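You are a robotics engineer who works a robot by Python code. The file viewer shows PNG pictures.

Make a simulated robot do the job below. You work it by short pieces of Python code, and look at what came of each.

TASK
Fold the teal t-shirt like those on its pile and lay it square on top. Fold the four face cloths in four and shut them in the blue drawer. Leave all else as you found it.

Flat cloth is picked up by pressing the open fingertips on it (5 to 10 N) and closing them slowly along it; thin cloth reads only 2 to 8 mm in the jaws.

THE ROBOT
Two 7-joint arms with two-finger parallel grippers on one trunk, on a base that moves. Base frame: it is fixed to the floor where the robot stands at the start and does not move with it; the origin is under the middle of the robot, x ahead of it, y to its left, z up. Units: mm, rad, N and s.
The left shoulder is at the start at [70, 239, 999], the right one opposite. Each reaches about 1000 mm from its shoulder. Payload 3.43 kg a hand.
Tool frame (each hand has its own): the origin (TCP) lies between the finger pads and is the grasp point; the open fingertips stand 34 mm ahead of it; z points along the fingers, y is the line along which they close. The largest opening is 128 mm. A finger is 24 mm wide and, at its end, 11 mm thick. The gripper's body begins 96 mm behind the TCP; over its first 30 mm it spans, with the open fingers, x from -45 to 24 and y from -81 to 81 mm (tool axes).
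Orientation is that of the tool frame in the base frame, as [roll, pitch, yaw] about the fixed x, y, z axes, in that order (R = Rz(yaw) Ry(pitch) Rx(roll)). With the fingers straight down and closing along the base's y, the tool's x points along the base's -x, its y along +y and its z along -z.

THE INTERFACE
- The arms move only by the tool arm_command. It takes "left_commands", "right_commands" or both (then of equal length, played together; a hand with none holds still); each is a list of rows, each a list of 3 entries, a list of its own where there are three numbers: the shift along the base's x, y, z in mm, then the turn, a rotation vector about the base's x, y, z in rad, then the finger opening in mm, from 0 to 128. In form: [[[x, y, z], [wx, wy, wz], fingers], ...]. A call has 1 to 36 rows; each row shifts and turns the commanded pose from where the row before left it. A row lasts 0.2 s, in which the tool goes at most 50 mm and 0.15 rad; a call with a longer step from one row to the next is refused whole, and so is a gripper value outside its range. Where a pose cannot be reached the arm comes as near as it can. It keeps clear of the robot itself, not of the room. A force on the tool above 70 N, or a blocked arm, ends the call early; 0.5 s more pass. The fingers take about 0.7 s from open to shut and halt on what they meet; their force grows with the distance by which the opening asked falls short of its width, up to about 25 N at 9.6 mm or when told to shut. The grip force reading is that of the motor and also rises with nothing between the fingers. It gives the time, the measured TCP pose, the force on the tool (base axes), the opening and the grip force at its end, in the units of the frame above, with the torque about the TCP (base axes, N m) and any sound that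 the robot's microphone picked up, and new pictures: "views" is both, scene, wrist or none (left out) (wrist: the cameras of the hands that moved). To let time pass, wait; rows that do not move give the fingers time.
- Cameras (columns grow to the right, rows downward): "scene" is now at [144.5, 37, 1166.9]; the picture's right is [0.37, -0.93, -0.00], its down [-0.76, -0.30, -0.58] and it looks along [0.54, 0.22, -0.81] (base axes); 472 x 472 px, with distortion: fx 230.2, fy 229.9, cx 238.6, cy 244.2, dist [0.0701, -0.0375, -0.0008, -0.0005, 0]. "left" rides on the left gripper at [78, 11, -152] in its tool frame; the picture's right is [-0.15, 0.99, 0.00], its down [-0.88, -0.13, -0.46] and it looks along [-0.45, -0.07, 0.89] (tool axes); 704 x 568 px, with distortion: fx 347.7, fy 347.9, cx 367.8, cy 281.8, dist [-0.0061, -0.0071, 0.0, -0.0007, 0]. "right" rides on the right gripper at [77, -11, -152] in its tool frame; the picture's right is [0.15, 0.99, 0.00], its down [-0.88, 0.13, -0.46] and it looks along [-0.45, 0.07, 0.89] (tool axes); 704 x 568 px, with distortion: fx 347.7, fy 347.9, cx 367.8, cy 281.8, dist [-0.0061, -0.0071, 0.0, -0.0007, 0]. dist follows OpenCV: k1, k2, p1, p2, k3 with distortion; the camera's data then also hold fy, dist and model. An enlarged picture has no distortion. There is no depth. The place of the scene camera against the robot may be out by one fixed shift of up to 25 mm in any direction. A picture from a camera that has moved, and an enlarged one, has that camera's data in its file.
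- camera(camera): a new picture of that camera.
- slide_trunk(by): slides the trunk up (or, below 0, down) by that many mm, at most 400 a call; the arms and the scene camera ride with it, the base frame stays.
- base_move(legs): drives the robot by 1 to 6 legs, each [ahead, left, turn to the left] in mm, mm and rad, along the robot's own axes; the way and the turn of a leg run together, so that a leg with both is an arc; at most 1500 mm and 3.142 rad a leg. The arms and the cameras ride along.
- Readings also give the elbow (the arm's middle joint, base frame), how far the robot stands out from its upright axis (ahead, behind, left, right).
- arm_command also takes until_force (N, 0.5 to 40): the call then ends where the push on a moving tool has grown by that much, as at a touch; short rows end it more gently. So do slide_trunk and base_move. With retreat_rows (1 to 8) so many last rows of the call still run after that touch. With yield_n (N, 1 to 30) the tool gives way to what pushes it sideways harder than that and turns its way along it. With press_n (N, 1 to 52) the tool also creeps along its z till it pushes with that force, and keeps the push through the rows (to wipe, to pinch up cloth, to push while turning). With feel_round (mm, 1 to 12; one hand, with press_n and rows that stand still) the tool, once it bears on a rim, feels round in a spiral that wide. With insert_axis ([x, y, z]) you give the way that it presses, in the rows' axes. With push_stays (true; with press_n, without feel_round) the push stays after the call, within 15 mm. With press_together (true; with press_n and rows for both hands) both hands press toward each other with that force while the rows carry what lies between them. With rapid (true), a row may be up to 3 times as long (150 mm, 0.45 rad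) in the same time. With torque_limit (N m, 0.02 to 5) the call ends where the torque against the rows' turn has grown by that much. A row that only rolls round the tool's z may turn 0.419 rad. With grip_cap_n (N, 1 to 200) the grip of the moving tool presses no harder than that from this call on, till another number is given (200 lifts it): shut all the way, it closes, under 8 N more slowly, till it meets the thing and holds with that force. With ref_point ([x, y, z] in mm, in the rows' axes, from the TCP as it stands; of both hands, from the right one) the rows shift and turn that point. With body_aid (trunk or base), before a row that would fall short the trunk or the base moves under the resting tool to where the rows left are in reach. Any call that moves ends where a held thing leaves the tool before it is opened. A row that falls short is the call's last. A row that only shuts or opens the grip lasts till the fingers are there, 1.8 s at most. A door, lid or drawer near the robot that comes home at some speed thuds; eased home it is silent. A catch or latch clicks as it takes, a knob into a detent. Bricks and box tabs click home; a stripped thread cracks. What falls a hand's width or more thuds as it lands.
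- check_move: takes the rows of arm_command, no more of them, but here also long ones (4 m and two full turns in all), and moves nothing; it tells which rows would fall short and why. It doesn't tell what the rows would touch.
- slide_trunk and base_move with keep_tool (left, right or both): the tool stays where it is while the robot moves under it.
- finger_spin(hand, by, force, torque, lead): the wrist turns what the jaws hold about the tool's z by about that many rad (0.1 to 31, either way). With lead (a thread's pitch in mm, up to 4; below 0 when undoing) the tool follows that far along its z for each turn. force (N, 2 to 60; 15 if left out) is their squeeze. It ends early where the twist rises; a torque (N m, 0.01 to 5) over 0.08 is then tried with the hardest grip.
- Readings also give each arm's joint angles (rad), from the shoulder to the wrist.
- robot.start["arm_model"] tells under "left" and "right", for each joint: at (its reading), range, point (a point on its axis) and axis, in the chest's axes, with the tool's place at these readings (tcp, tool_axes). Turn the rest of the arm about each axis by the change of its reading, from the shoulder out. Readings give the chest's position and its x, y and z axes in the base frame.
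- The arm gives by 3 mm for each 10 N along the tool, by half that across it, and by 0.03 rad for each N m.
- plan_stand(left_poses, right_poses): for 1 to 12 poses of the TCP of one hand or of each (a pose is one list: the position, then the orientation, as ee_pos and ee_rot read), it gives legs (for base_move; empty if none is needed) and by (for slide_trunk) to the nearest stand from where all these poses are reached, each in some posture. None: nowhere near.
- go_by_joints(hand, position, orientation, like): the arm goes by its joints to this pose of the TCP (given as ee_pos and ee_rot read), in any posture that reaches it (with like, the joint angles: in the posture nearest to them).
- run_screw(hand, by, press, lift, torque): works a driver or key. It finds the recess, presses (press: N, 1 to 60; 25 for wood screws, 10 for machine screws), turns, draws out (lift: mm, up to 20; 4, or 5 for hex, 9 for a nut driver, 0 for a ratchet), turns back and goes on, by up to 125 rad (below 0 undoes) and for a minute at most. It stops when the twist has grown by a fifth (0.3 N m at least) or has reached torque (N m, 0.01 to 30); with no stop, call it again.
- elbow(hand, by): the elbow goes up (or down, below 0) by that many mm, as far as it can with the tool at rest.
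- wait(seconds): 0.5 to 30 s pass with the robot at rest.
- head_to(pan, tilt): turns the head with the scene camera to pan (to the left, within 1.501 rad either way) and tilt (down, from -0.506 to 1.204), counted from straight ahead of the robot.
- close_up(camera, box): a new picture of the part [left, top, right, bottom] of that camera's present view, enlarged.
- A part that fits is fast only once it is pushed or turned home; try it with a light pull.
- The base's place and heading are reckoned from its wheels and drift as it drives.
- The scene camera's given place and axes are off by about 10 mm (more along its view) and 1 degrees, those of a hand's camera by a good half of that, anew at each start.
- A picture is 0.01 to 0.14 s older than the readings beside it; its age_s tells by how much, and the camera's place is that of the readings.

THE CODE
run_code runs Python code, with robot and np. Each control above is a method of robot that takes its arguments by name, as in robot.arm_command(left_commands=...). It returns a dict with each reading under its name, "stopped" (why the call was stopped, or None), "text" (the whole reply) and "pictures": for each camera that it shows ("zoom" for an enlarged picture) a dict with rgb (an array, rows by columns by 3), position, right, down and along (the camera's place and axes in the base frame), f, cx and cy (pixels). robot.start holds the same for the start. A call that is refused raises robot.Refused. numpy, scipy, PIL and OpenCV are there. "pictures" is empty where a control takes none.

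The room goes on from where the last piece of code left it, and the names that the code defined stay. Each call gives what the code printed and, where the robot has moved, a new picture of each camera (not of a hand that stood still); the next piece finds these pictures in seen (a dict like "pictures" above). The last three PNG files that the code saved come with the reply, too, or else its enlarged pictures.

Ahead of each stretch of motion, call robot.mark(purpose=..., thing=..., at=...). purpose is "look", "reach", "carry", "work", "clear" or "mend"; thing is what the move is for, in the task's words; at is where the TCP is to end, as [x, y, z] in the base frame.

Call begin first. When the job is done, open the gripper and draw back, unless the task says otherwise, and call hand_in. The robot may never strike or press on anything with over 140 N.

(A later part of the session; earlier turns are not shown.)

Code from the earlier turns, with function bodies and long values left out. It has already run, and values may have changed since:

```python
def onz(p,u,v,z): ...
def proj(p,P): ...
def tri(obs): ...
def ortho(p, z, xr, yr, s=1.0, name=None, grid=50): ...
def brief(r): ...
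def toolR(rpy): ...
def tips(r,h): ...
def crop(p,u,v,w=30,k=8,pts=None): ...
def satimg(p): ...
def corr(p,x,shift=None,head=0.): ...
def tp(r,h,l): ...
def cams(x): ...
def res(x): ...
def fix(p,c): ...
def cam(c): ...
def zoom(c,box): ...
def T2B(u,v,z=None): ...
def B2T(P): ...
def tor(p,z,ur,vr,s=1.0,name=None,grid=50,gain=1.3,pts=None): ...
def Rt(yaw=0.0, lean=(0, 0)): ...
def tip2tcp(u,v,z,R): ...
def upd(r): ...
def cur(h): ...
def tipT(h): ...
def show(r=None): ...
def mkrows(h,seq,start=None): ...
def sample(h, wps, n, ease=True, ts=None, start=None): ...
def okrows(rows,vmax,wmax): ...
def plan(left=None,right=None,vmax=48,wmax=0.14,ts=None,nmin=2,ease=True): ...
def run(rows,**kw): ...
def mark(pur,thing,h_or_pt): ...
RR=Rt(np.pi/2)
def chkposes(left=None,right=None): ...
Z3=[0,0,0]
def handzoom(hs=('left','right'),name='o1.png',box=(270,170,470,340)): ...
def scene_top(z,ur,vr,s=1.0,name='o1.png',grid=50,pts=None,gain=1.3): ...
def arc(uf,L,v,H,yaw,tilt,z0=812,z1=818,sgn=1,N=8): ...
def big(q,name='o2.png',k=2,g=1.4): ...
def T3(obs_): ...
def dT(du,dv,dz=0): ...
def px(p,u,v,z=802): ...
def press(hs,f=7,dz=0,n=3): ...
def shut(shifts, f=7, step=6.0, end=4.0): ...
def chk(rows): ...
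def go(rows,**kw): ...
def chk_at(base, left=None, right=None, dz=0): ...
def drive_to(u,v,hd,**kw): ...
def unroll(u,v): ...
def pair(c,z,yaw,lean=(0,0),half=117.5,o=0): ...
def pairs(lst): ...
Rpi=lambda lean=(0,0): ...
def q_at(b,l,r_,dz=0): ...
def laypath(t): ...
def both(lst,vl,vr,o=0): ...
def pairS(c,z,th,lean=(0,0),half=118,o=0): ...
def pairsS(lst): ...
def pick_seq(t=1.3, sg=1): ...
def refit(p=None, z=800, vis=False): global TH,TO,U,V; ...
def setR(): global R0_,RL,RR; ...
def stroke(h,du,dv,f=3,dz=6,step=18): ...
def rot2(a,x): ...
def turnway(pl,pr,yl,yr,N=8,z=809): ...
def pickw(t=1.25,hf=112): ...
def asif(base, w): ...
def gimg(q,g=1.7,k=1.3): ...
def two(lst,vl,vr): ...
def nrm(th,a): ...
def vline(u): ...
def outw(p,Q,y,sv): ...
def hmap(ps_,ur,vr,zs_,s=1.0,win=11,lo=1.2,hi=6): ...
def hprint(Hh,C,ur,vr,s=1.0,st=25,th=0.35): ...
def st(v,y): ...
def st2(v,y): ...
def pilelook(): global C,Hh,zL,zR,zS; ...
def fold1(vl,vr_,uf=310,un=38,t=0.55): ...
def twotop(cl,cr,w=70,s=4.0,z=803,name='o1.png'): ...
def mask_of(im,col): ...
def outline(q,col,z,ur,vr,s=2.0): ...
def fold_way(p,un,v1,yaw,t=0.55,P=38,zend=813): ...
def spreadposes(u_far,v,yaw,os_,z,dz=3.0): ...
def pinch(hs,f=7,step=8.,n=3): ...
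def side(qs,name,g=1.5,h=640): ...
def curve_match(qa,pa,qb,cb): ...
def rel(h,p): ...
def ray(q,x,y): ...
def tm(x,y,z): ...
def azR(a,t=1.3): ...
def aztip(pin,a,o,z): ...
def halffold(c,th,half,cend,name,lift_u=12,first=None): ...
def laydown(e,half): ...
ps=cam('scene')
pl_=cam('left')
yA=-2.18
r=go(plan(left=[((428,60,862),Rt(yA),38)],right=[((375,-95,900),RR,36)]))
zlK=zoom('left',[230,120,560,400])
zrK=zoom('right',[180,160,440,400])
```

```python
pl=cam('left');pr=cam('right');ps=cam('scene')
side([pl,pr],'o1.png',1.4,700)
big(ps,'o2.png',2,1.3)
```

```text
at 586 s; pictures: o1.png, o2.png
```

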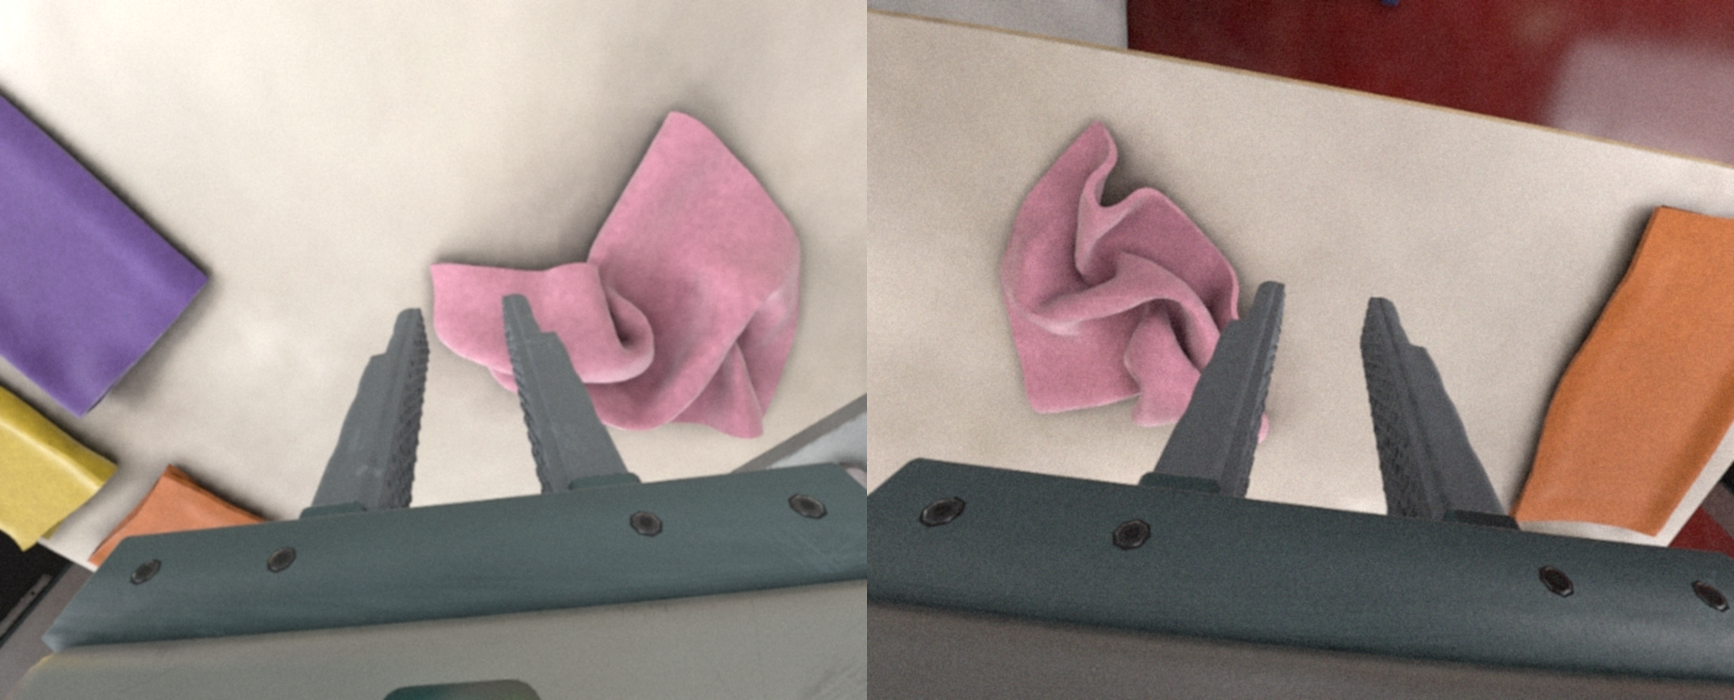

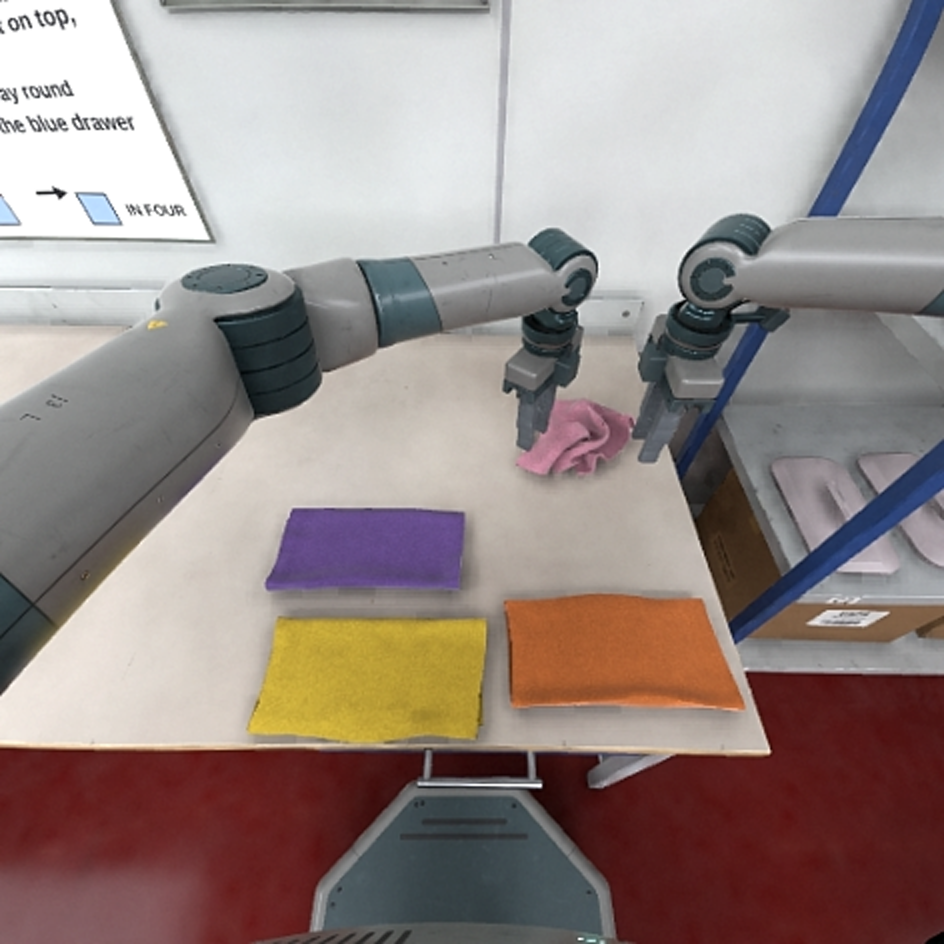

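```python
zl=zoom('left',(330,70,680,380));zr=zoom('right',(80,80,380,380));zs=zoom('scene',(245,180,330,265))
side([zl,zr],'o1.png',1.5,800)
big(zs,'o2.png',2,1.3)
tor(pl,818,(350,610),(-170,130),3.0,'o3.png',25,1.4);
```

```text
at 586 s; pictures: o1.png, o2.png, o3.png
```

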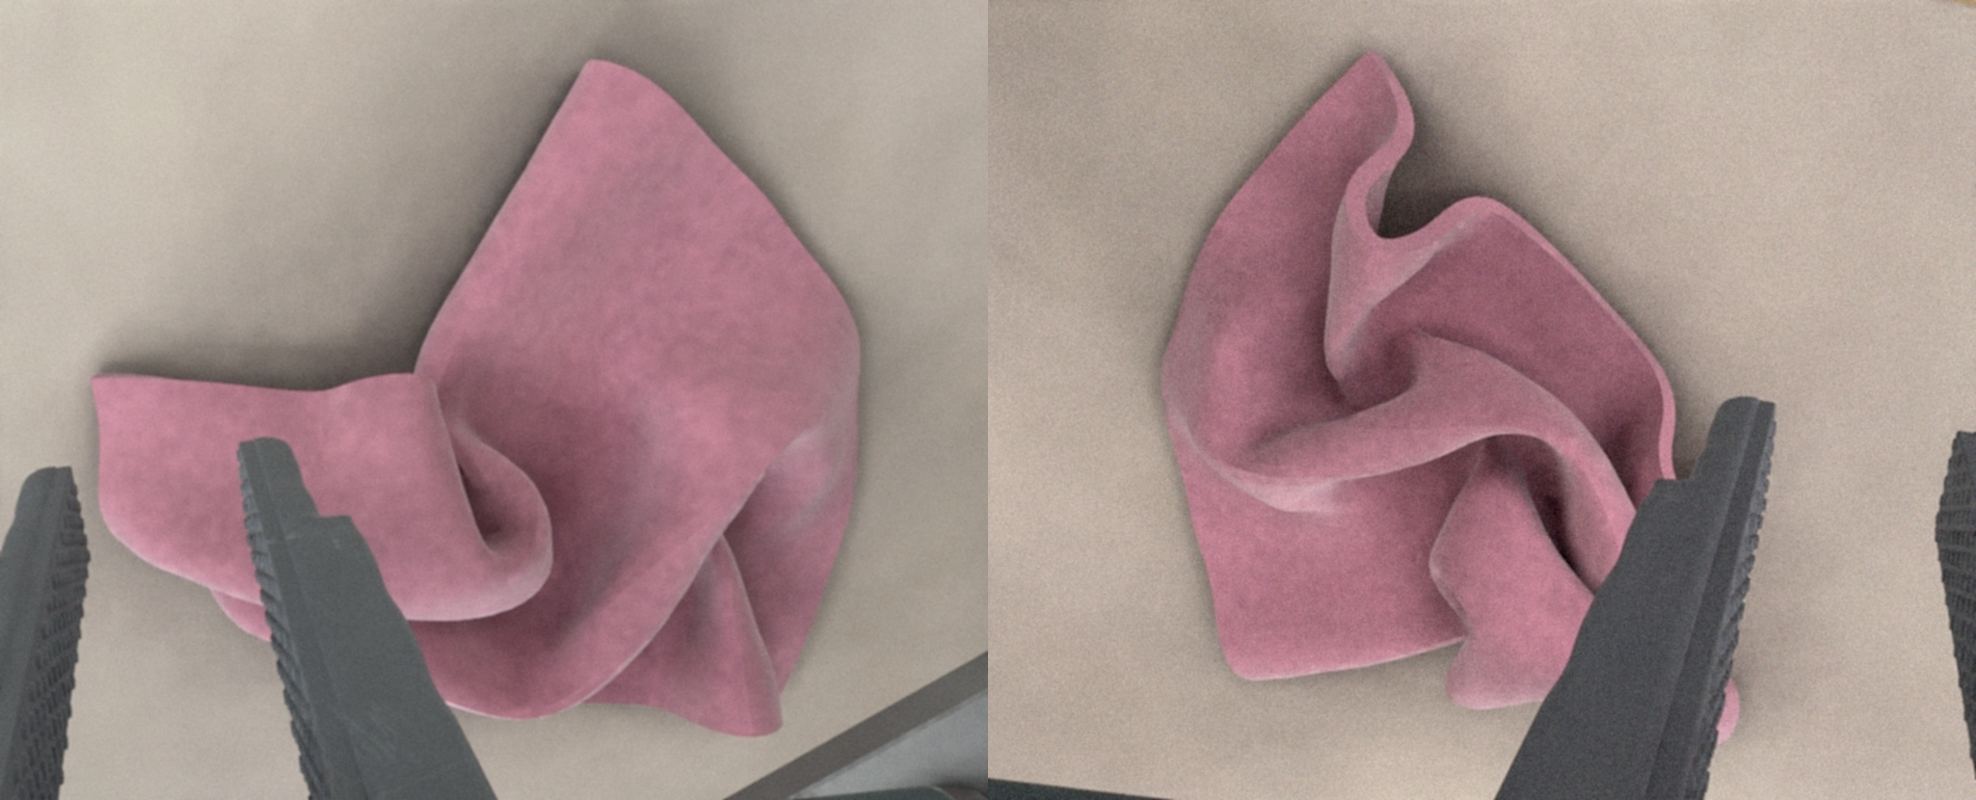

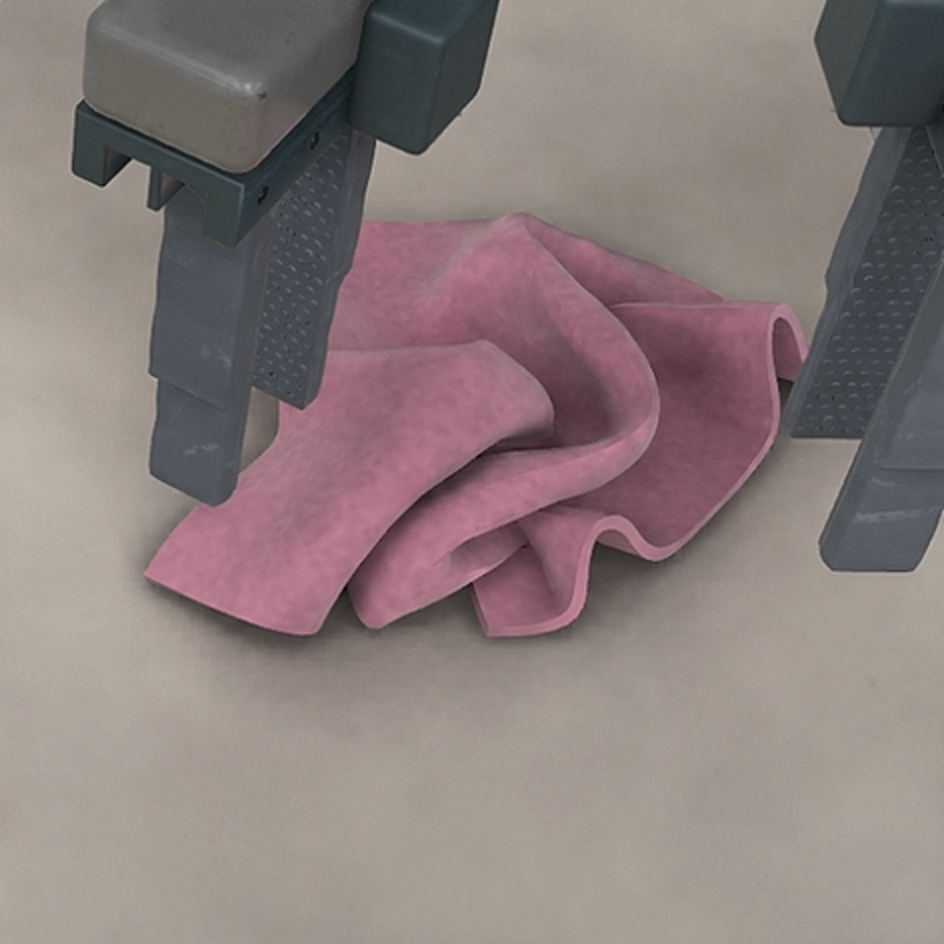

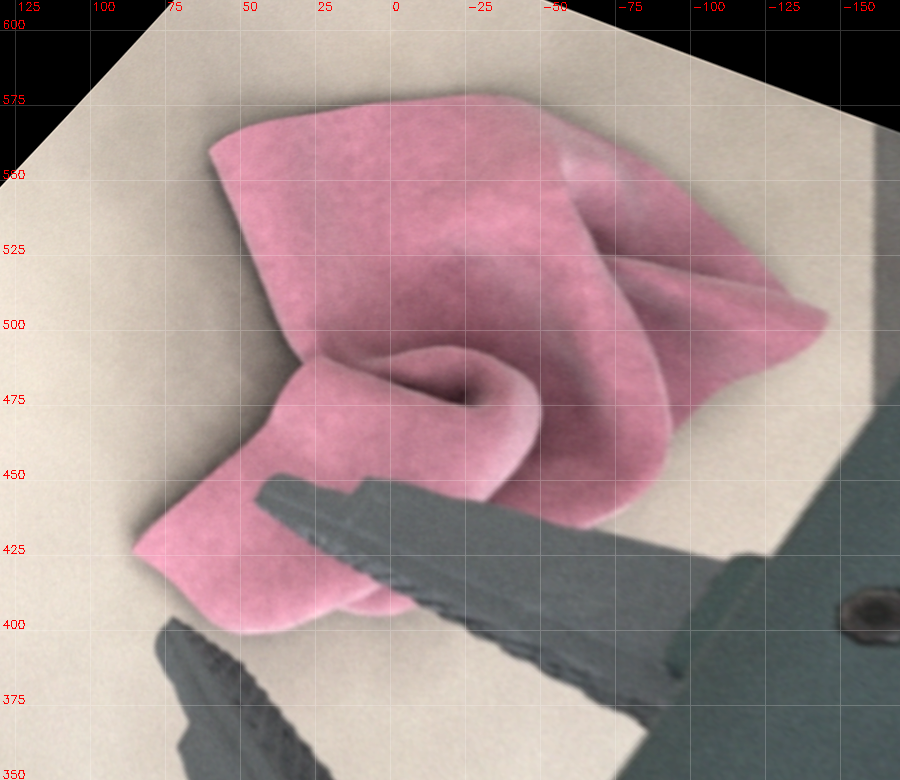

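```python
Apt=px(zl,*(np.array([93,377])*zl['rgb'].shape[0]/800),803);print(Apt,zl['rgb'].shape)
eAB=np.array([0.72,-0.69]);eAD=np.array([-0.69,-0.72])
c=Apt[:2]+26*eAB+13*eAD;print(c)
RA=Rt(-2.33)
mark('reach','pink face cloth',(c[0],c[1],804))
r=go(plan(left=[((c[0],c[1],835),RA,36),((c[0],c[1],810),RA,36)],vmax=22))
if not r['stopped']:
    r=press(['left'],7)
handzoom(('left',),'o1.png',(250,150,480,340))
zs=zoom('scene',(245,180,330,265));big(zs,'o2.png',2,1.3)
```

```text
[423.6  83.3 803. ] (570, 704, 3)
[433.35  56.  ]
rows 3 every row is in reach
t 586.9 stopped None
  left tip [433.2  56.3 812.1] z-axis [ 0. -0. -1.] F [-1.4, 0.4, 5.3] M [-0.05, -0.21, 0.0] open 36.1 gf 0.1 q [ 1.33 -0.13 -1.6   0.86  1.38 -1.41 -1.32]
  right tip [373.9 -94.  900. ] z-axis [ 0.  0. -1.] F [0.0, 0.3, -0.2] M [-0.06, -0.02, 0.0] open 35.7 gf 0.0 q [ 1.66  0.74 -1.89  1.71  1.59 -1.3  -0.61]
t 587.9 stopped None
  left tip [433.3  56.1 811.3] z-axis [ 0.01 -0.   -1.  ] F [-1.5, 0.6, 6.5] M [0.0, -0.2, 0.01] open 35.9 gf 0.0 q [ 1.33 -0.13 -1.6   0.87  1.38 -1.41 -1.32]
  right tip [374.1 -94.1 899.7] z-axis [ 0.  0. -1.] F [0.0, 0.2, -0.2] M [-0.04, -0.04, 0.0] open 35.7 gf 0.1 q [ 1.66  0.74 -1.89  1.71  1.59 -1.3  -0.61]
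at 588 s; pictures: scene, left, o1.png, o2.png
```

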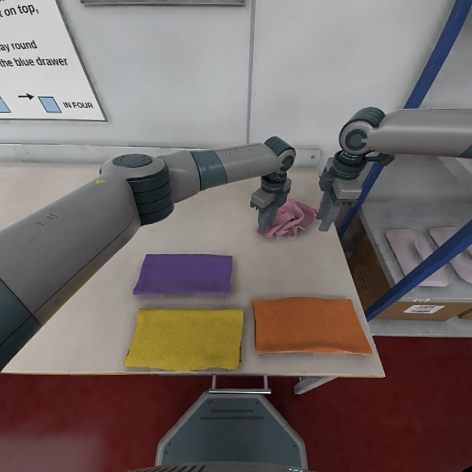

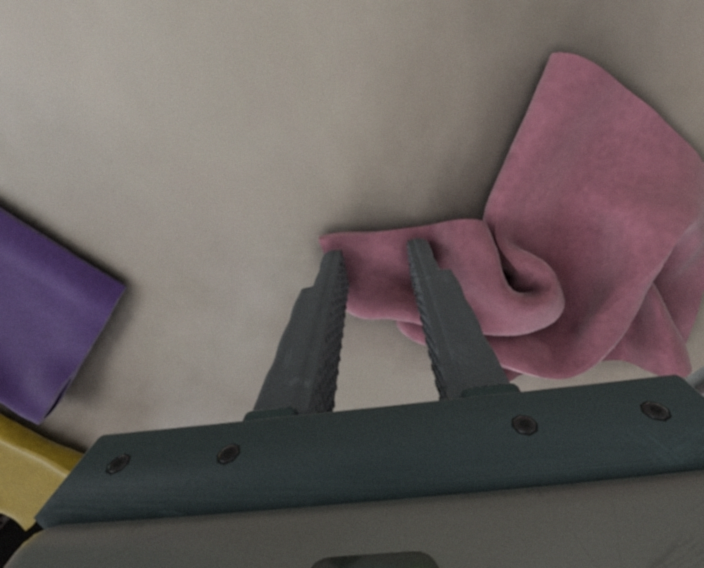

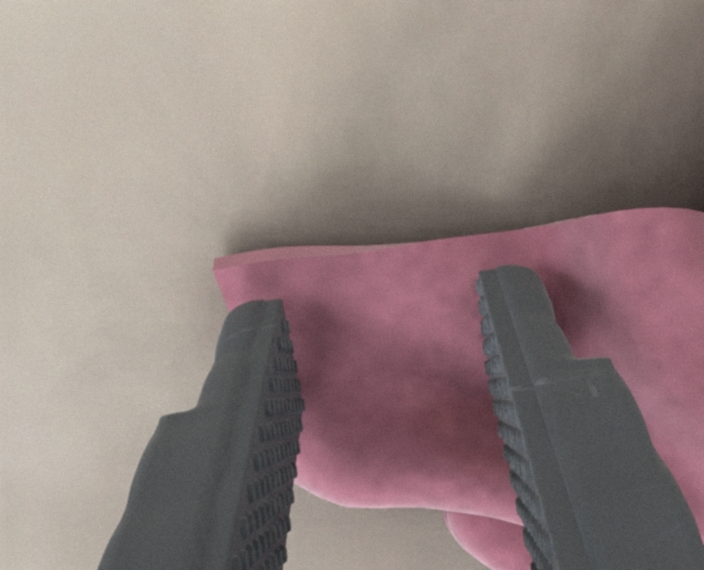

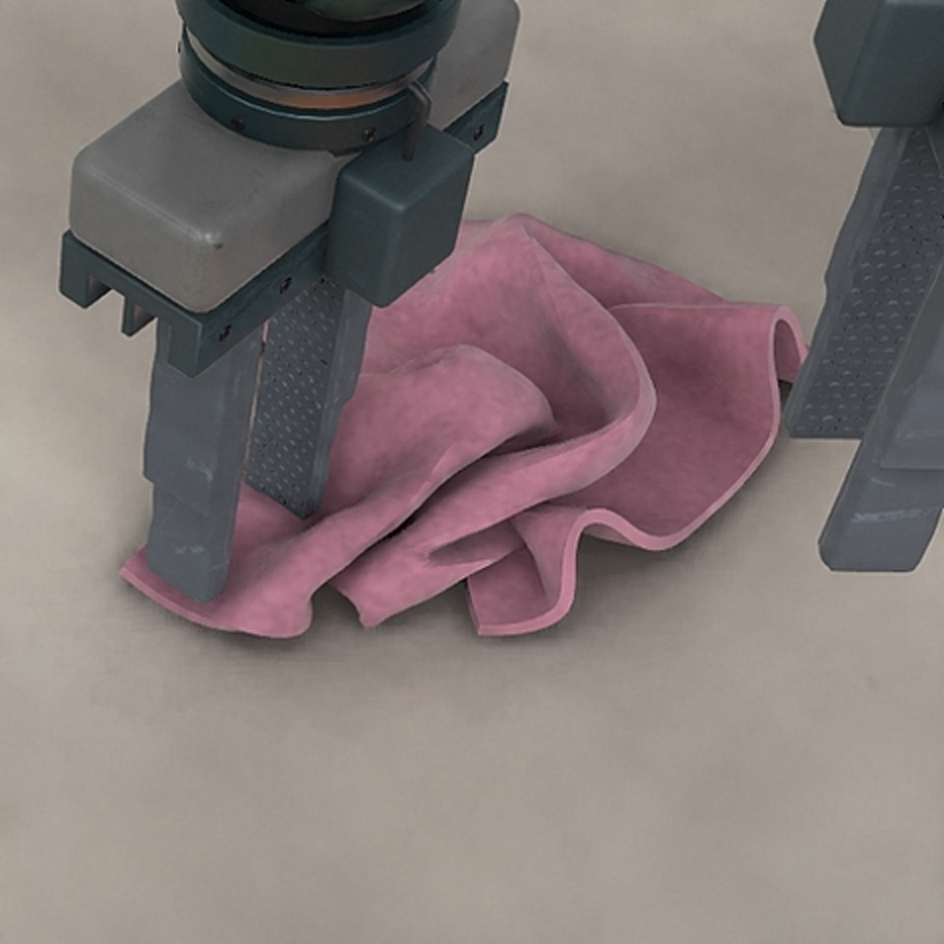

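```python
e=np.array([np.sin(2.33),np.cos(2.33)]);print(e)
t0=tipT('left');P=np.r_[t0[:2]+18*e,t0[2]+0.3]
def pz(o,th): 
    a=P-(o/2)*np.r_[np.cos(th)*e,np.sin(th)];return (tip2tcp(*a,Rt(-2.33,tuple(th*e))),Rt(-2.33,tuple(th*e)),o)
seq=[pz(36,0.09),pz(36,0.18),pz(36,0.18),pz(36,0.18)]
mark('work','pink face cloth: pinch its corner',tuple(P))
rows=mkrows('left',seq);print(np.round([x[0] for x in rows],1))
r=go({'left':rows},press_n=7)
handzoom(('left',),'o1.png',(250,150,480,340))
zs=zoom('scene',(245,180,330,265));big(zs,'o2.png',2,1.3)
```

```text
[ 0.725 -0.688]
[[-2.3  1.5 -1.5]
 [-2.4  1.5 -2. ]
 [ 0.   0.   0. ]
 [ 0.   0.   0. ]]
rows 4 every row is in reach
t 589.0 stopped None
  left tip [433.6  55.8 808.4] z-axis [ 0.13 -0.12 -0.98] F [0.5, 0.6, 6.1] M [0.01, -0.02, 0.01] open 36.3 gf 0.0 q [ 1.31  0.01 -1.6   1.14  1.27 -1.26 -1.17]
  right tip [374.2 -94.7 899.6] z-axis [ 0.  0. -1.] F [0.4, 0.4, 0.3] M [-0.07, 0.04, -0.03] open 35.7 gf 0.0 q [ 1.66  0.74 -1.89  1.71  1.59 -1.3  -0.62]
at 589 s; pictures: scene, left, o1.png, o2.png
```

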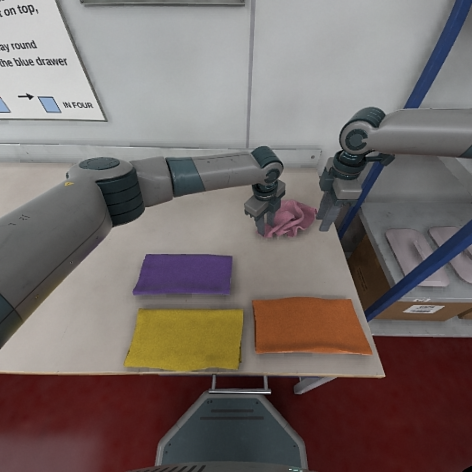

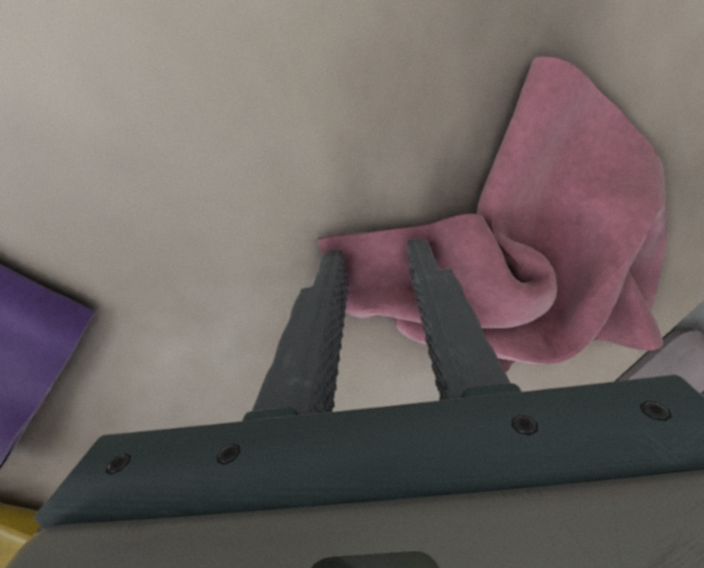

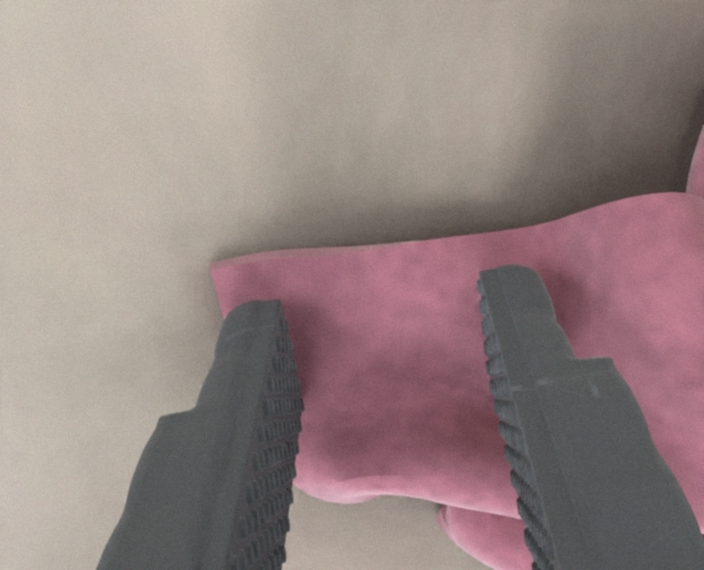

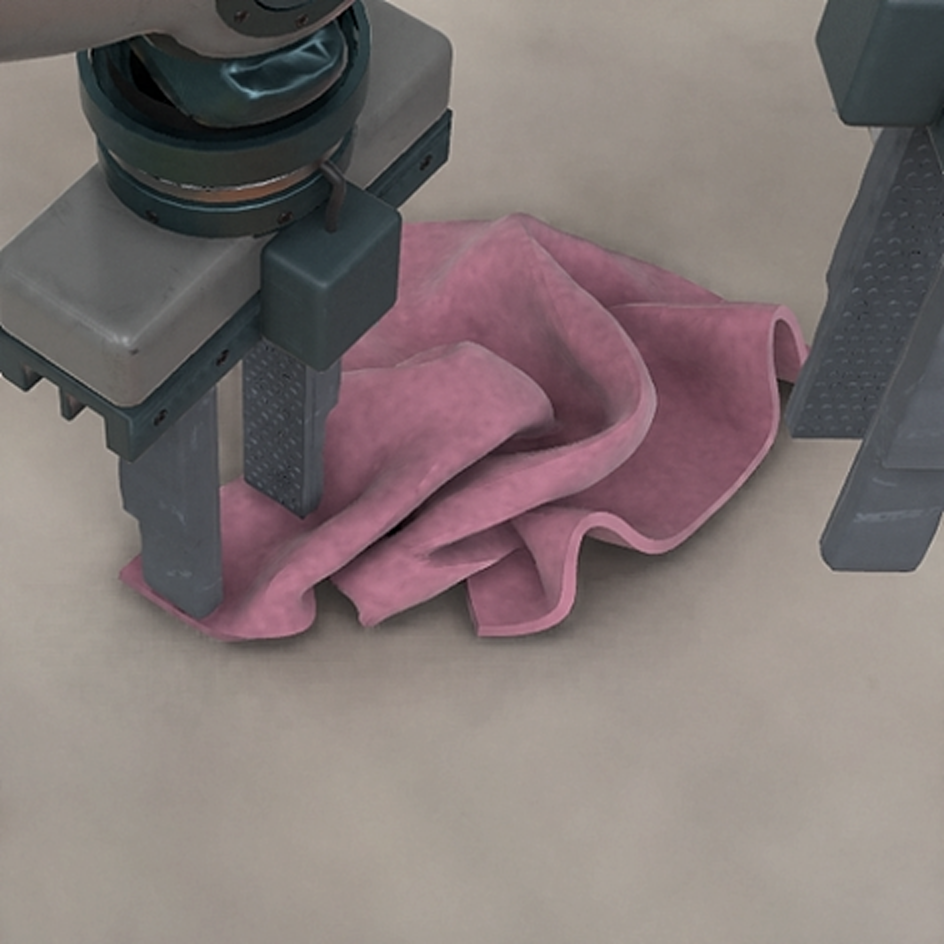

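```python
t0=tipT('left');P=t0+18*np.r_[np.cos(0.18)*e,np.sin(0.18)]
seq=[pz(30,0.205),pz(24,0.24),pz(18,0.285),pz(12,0.33),pz(6,0.35)]
seq+= [(seq[-1][0],seq[-1][1],0)]*2
rows=mkrows('left',seq);print(np.round([x[0] for x in rows],1))
r=go({'left':rows},press_n=7)
handzoom(('left',),'o1.png',(250,150,480,340))
zs=zoom('scene',(245,180,330,265));big(zs,'o2.png',2,1.3)
```

```text
[[ 1.8 -1.1 -0. ]
 [ 1.6 -1.  -0.1]
 [ 1.3 -0.8 -0.1]
 [ 1.3 -0.8  0.1]
 [ 1.9 -1.2  0.7]
 [ 0.   0.   0. ]
 [ 0.   0.   0. ]]
rows 7 every row is in reach
t 595.4 stopped None
  left tip [444.3  45.5 808.4] z-axis [ 0.25 -0.24 -0.94] F [-2.4, 1.9, 6.2] M [-0.15, -0.13, 0.0] open 8.0 gf 3.4 q [ 1.27  0.08 -1.6   1.27  1.14 -1.12 -1.09]
  right tip [374.1 -94.2 899.7] z-axis [ 0.  0. -1.] F [0.0, 0.2, 0.2] M [-0.02, -0.03, -0.03] open 35.7 gf 0.0 q [ 1.66  0.74 -1.89  1.71  1.59 -1.3  -0.62]
at 595 s; pictures: scene, left, o1.png, o2.png
```

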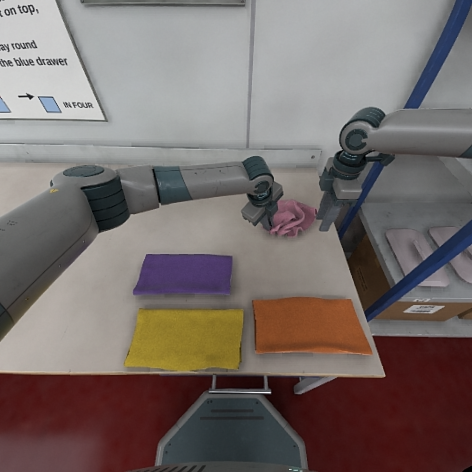

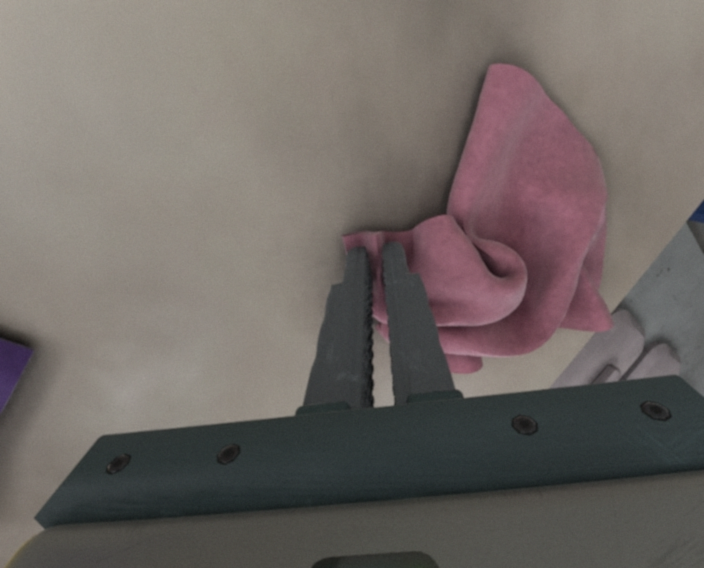

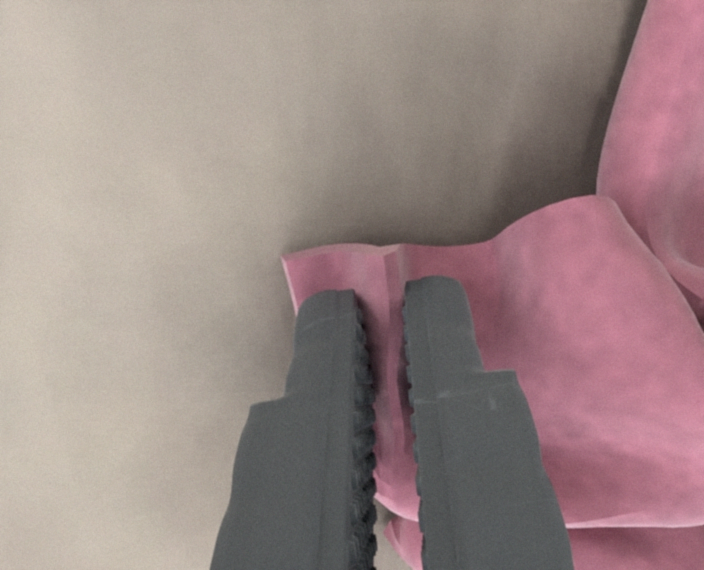

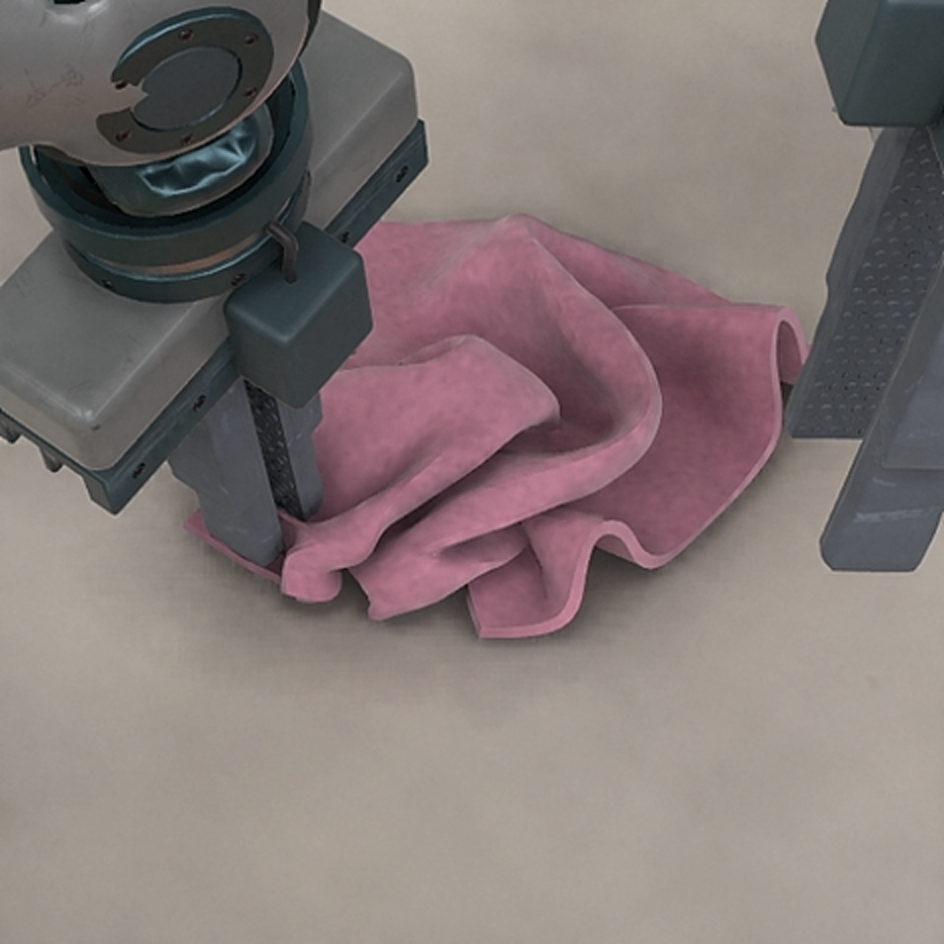

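```python
r=run({'left':[[Z3,Z3,0]]*3})
print(r['text'][:600])
handzoom(('left',),'o1.png',(300,190,440,310))
```

```text
t 596.1 stopped None
  left tip [444.3  45.5 808.4] z-axis [ 0.25 -0.24 -0.94] F [-2.2, 2.0, 6.1] M [-0.17, -0.09, -0.01] open 8.0 gf 3.5 q [ 1.27  0.08 -1.6   1.27  1.14 -1.12 -1.09]
  right tip [374.1 -94.2 899.7] z-axis [ 0.  0. -1.] F [-0.2, 0.6, 0.0] M [-0.1, -0.07, -0.03] open 35.7 gf 0.0 q [ 1.66  0.74 -1.89  1.71  1.59 -1.3  -0.62]
clock: 596.1
left_ee_pos: [988.9, 211.9, 840.3]
left_ee_rot: [2.791, 0.003, 1.011]
left_contact_force: [-2.2, 2.0, 6.1]
left_mean force: [-2.17, 1.68, 6.31]
left_moment: [-0.17, -0.09, -0.01]
left_opening: 8.0
left_grasp_force: 3.5
left_joint angles: [1.274, 0.082, -1.595, 1.269, 1.14, -1.121, -1.086]
left_elbow: [709.0, 518.0, 1118.0]
right_ee_pos: [958.4, 54.5, 933.7]
right_ee_rot: [-3.14, 0.002, -1.365]
right_contact_force: [-0.2, 0.6, 0.0]
right_mean force: [0.06, 0.32, 0.17]
right_moment: [-0.1, -0.07, -0.03]
right_opening: 35.7
right_grasp_force: 0.0
right_joint angles: [1.656, 0.745, -1
at 596 s; pictures: scene, o1.png
```

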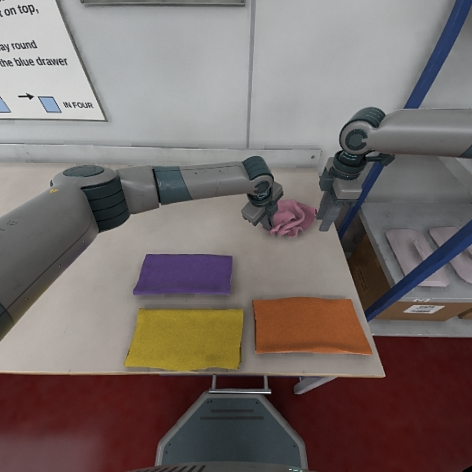

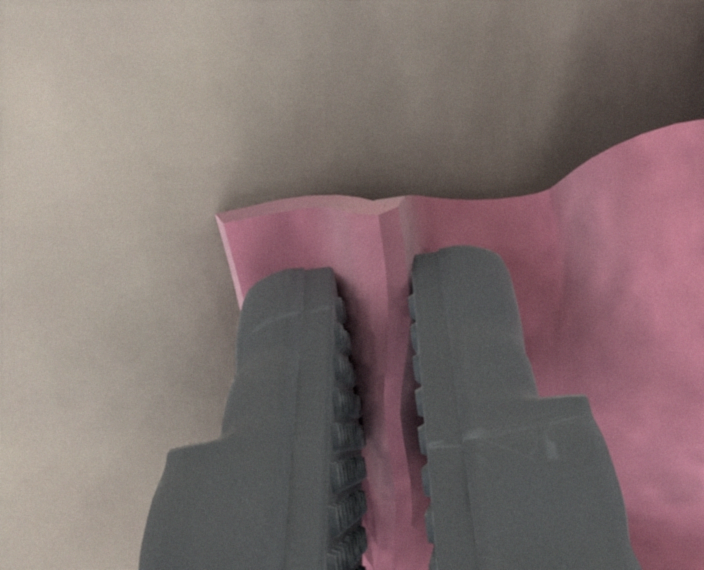

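```python
mark('mend','pink face cloth: tighten the pinch',tuple(tipT('left')))
r=run({'left':[[Z3,Z3,11],[Z3,Z3,0],[Z3,Z3,0]]},press_n=7)
handzoom(('left',),'o1.png',(300,190,440,310))
```

```text
t 597.5 stopped None
  left tip [445.   45.  807.9] z-axis [ 0.25 -0.24 -0.94] F [-1.6, 1.7, 6.0] M [-0.15, -0.05, 0.0] open 4.8 gf 25.0 q [ 1.27  0.08 -1.6   1.27  1.13 -1.12 -1.08]
  right tip [374.1 -94.2 899.7] z-axis [ 0.  0. -1.] F [0.2, 0.1, 0.0] M [-0.03, 0.02, -0.03] open 35.7 gf 0.1 q [ 1.66  0.74 -1.89  1.71  1.59 -1.3  -0.62]
at 598 s; pictures: scene, left, o1.png
```

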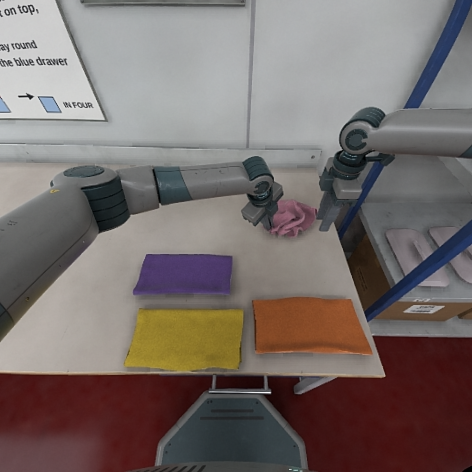

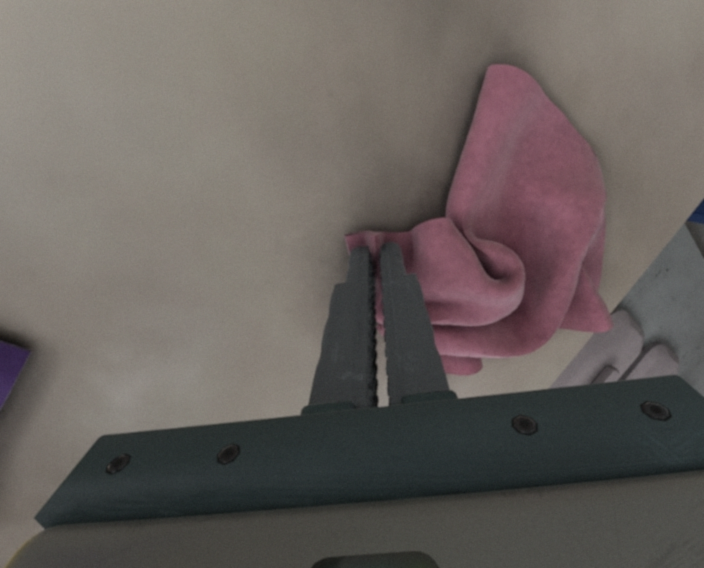

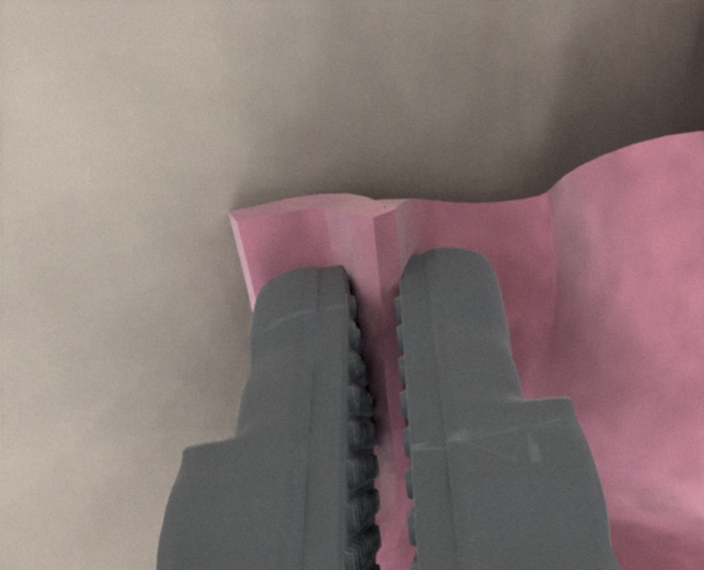

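```python
mark('work','pink face cloth: pull the pleats open',(415,185,835))
r=go(plan(left=[((440,62,830),Rt(-2.25,tuple(0.28*e)),0),((415,185,838),Rt(-np.pi/2),0)],vmax=25))
pr=cam('right');pl=cam('left')
side([pl,pr],'o1.png',1.4,700)
zs=zoom('scene',(205,170,335,300));big(zs,'o2.png',2,1.3)
```

```text
rows 8 every row is in reach
t 599.7 stopped None
  left tip [414.5 185.3 835.7] z-axis [-0.  0. -1.] F [-0.7, -0.5, 0.3] M [0.04, -0.19, -0.08] open 4.4 gf 24.8 q [ 1.32  0.22 -1.53  1.31  1.34 -1.5  -0.48]
  right tip [374.4 -94.2 899.6] z-axis [-0.  0. -1.] F [0.5, -0.6, -0.2] M [0.09, 0.07, -0.03] open 35.7 gf 0.0 q [ 1.66  0.75 -1.89  1.71  1.6  -1.3  -0.62]
at 600 s; pictures: scene, left, o1.png, o2.png
```

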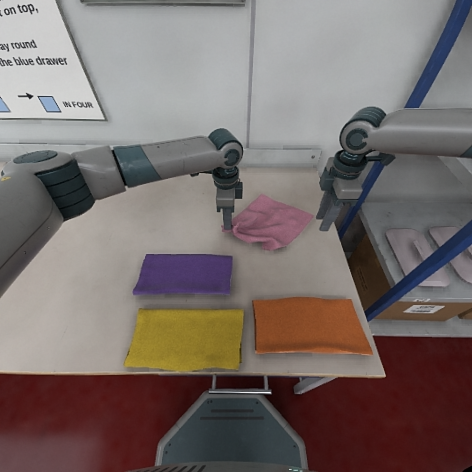

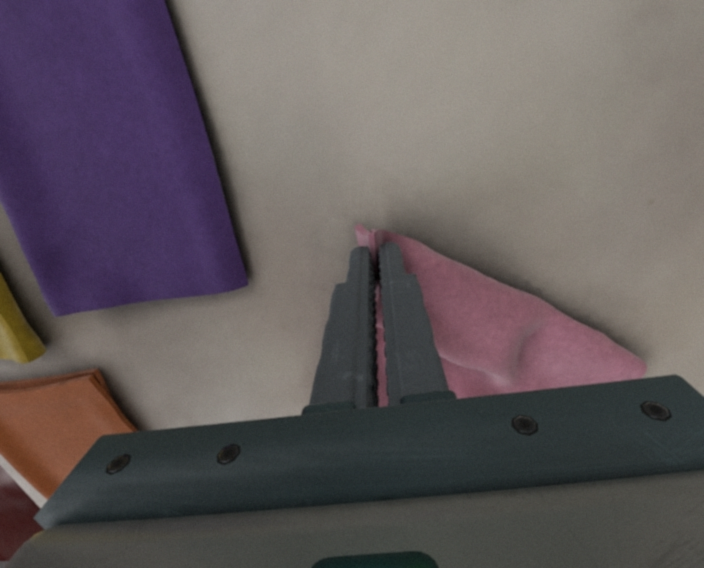

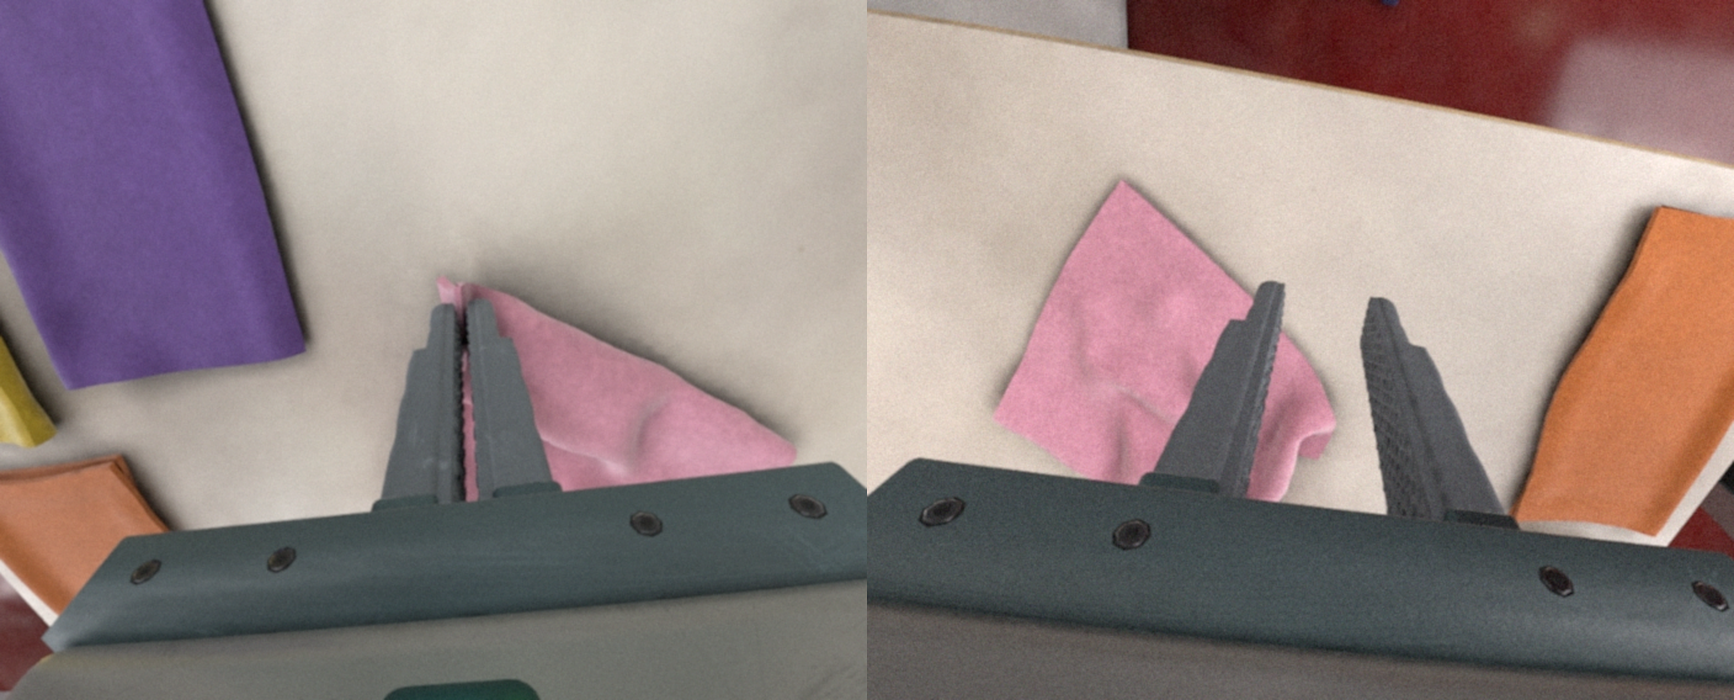

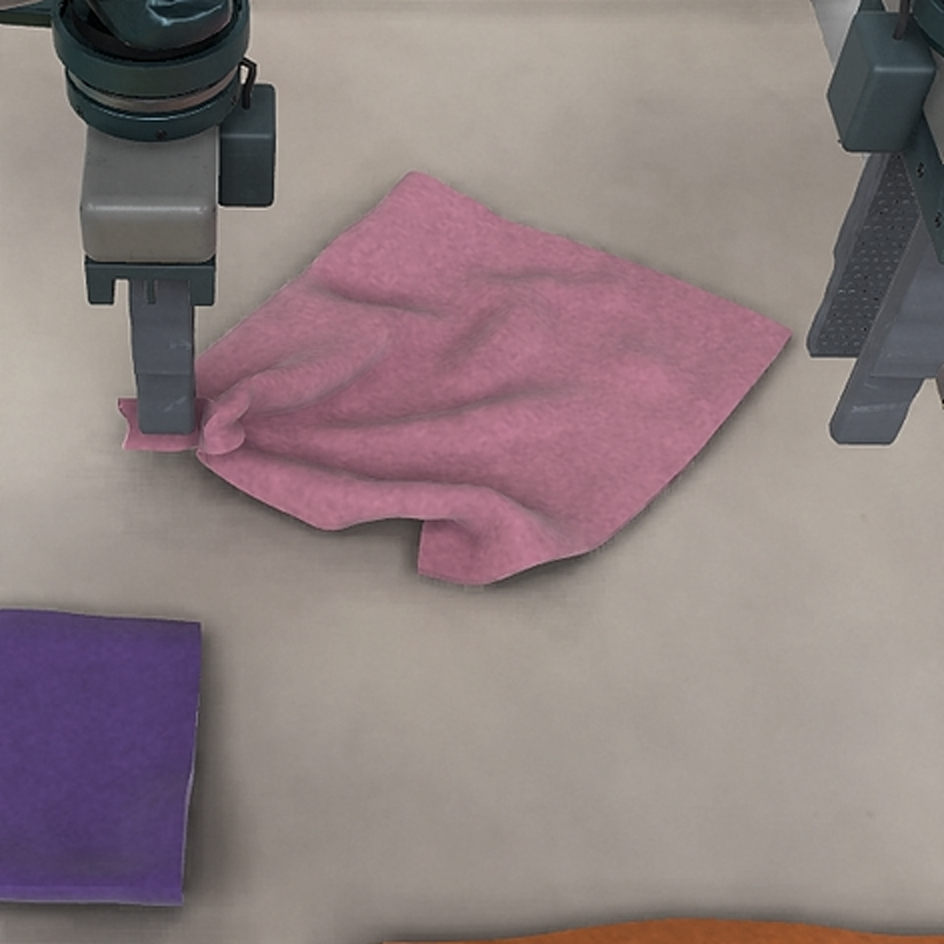

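```python
q=scene_top(803,(320,640),(-140,240),2.5,'o1.png',25)
for n,xy in dict(B=(415,172),C=(792,335),D=(418,572),k=(330,528),k2=(595,548)).items():
    print(n,px(zs,xy[0]/2,xy[1]/2,803))
zs2=zoom('scene',(215,205,285,275));big(zs2,'o2.png',2,1.3)
handzoom(('left','right'),'o3.png',(260,200,520,400))
```

```text
B [615.1  60.6 803. ]
C [ 497.5 -119.8  803. ]
D [349.5  73.3 803. ]
k [373.4 111.6 803. ]
k2 [364.   -6.6 803. ]
at 600 s; pictures: o1.png, o2.png, o3.png
```

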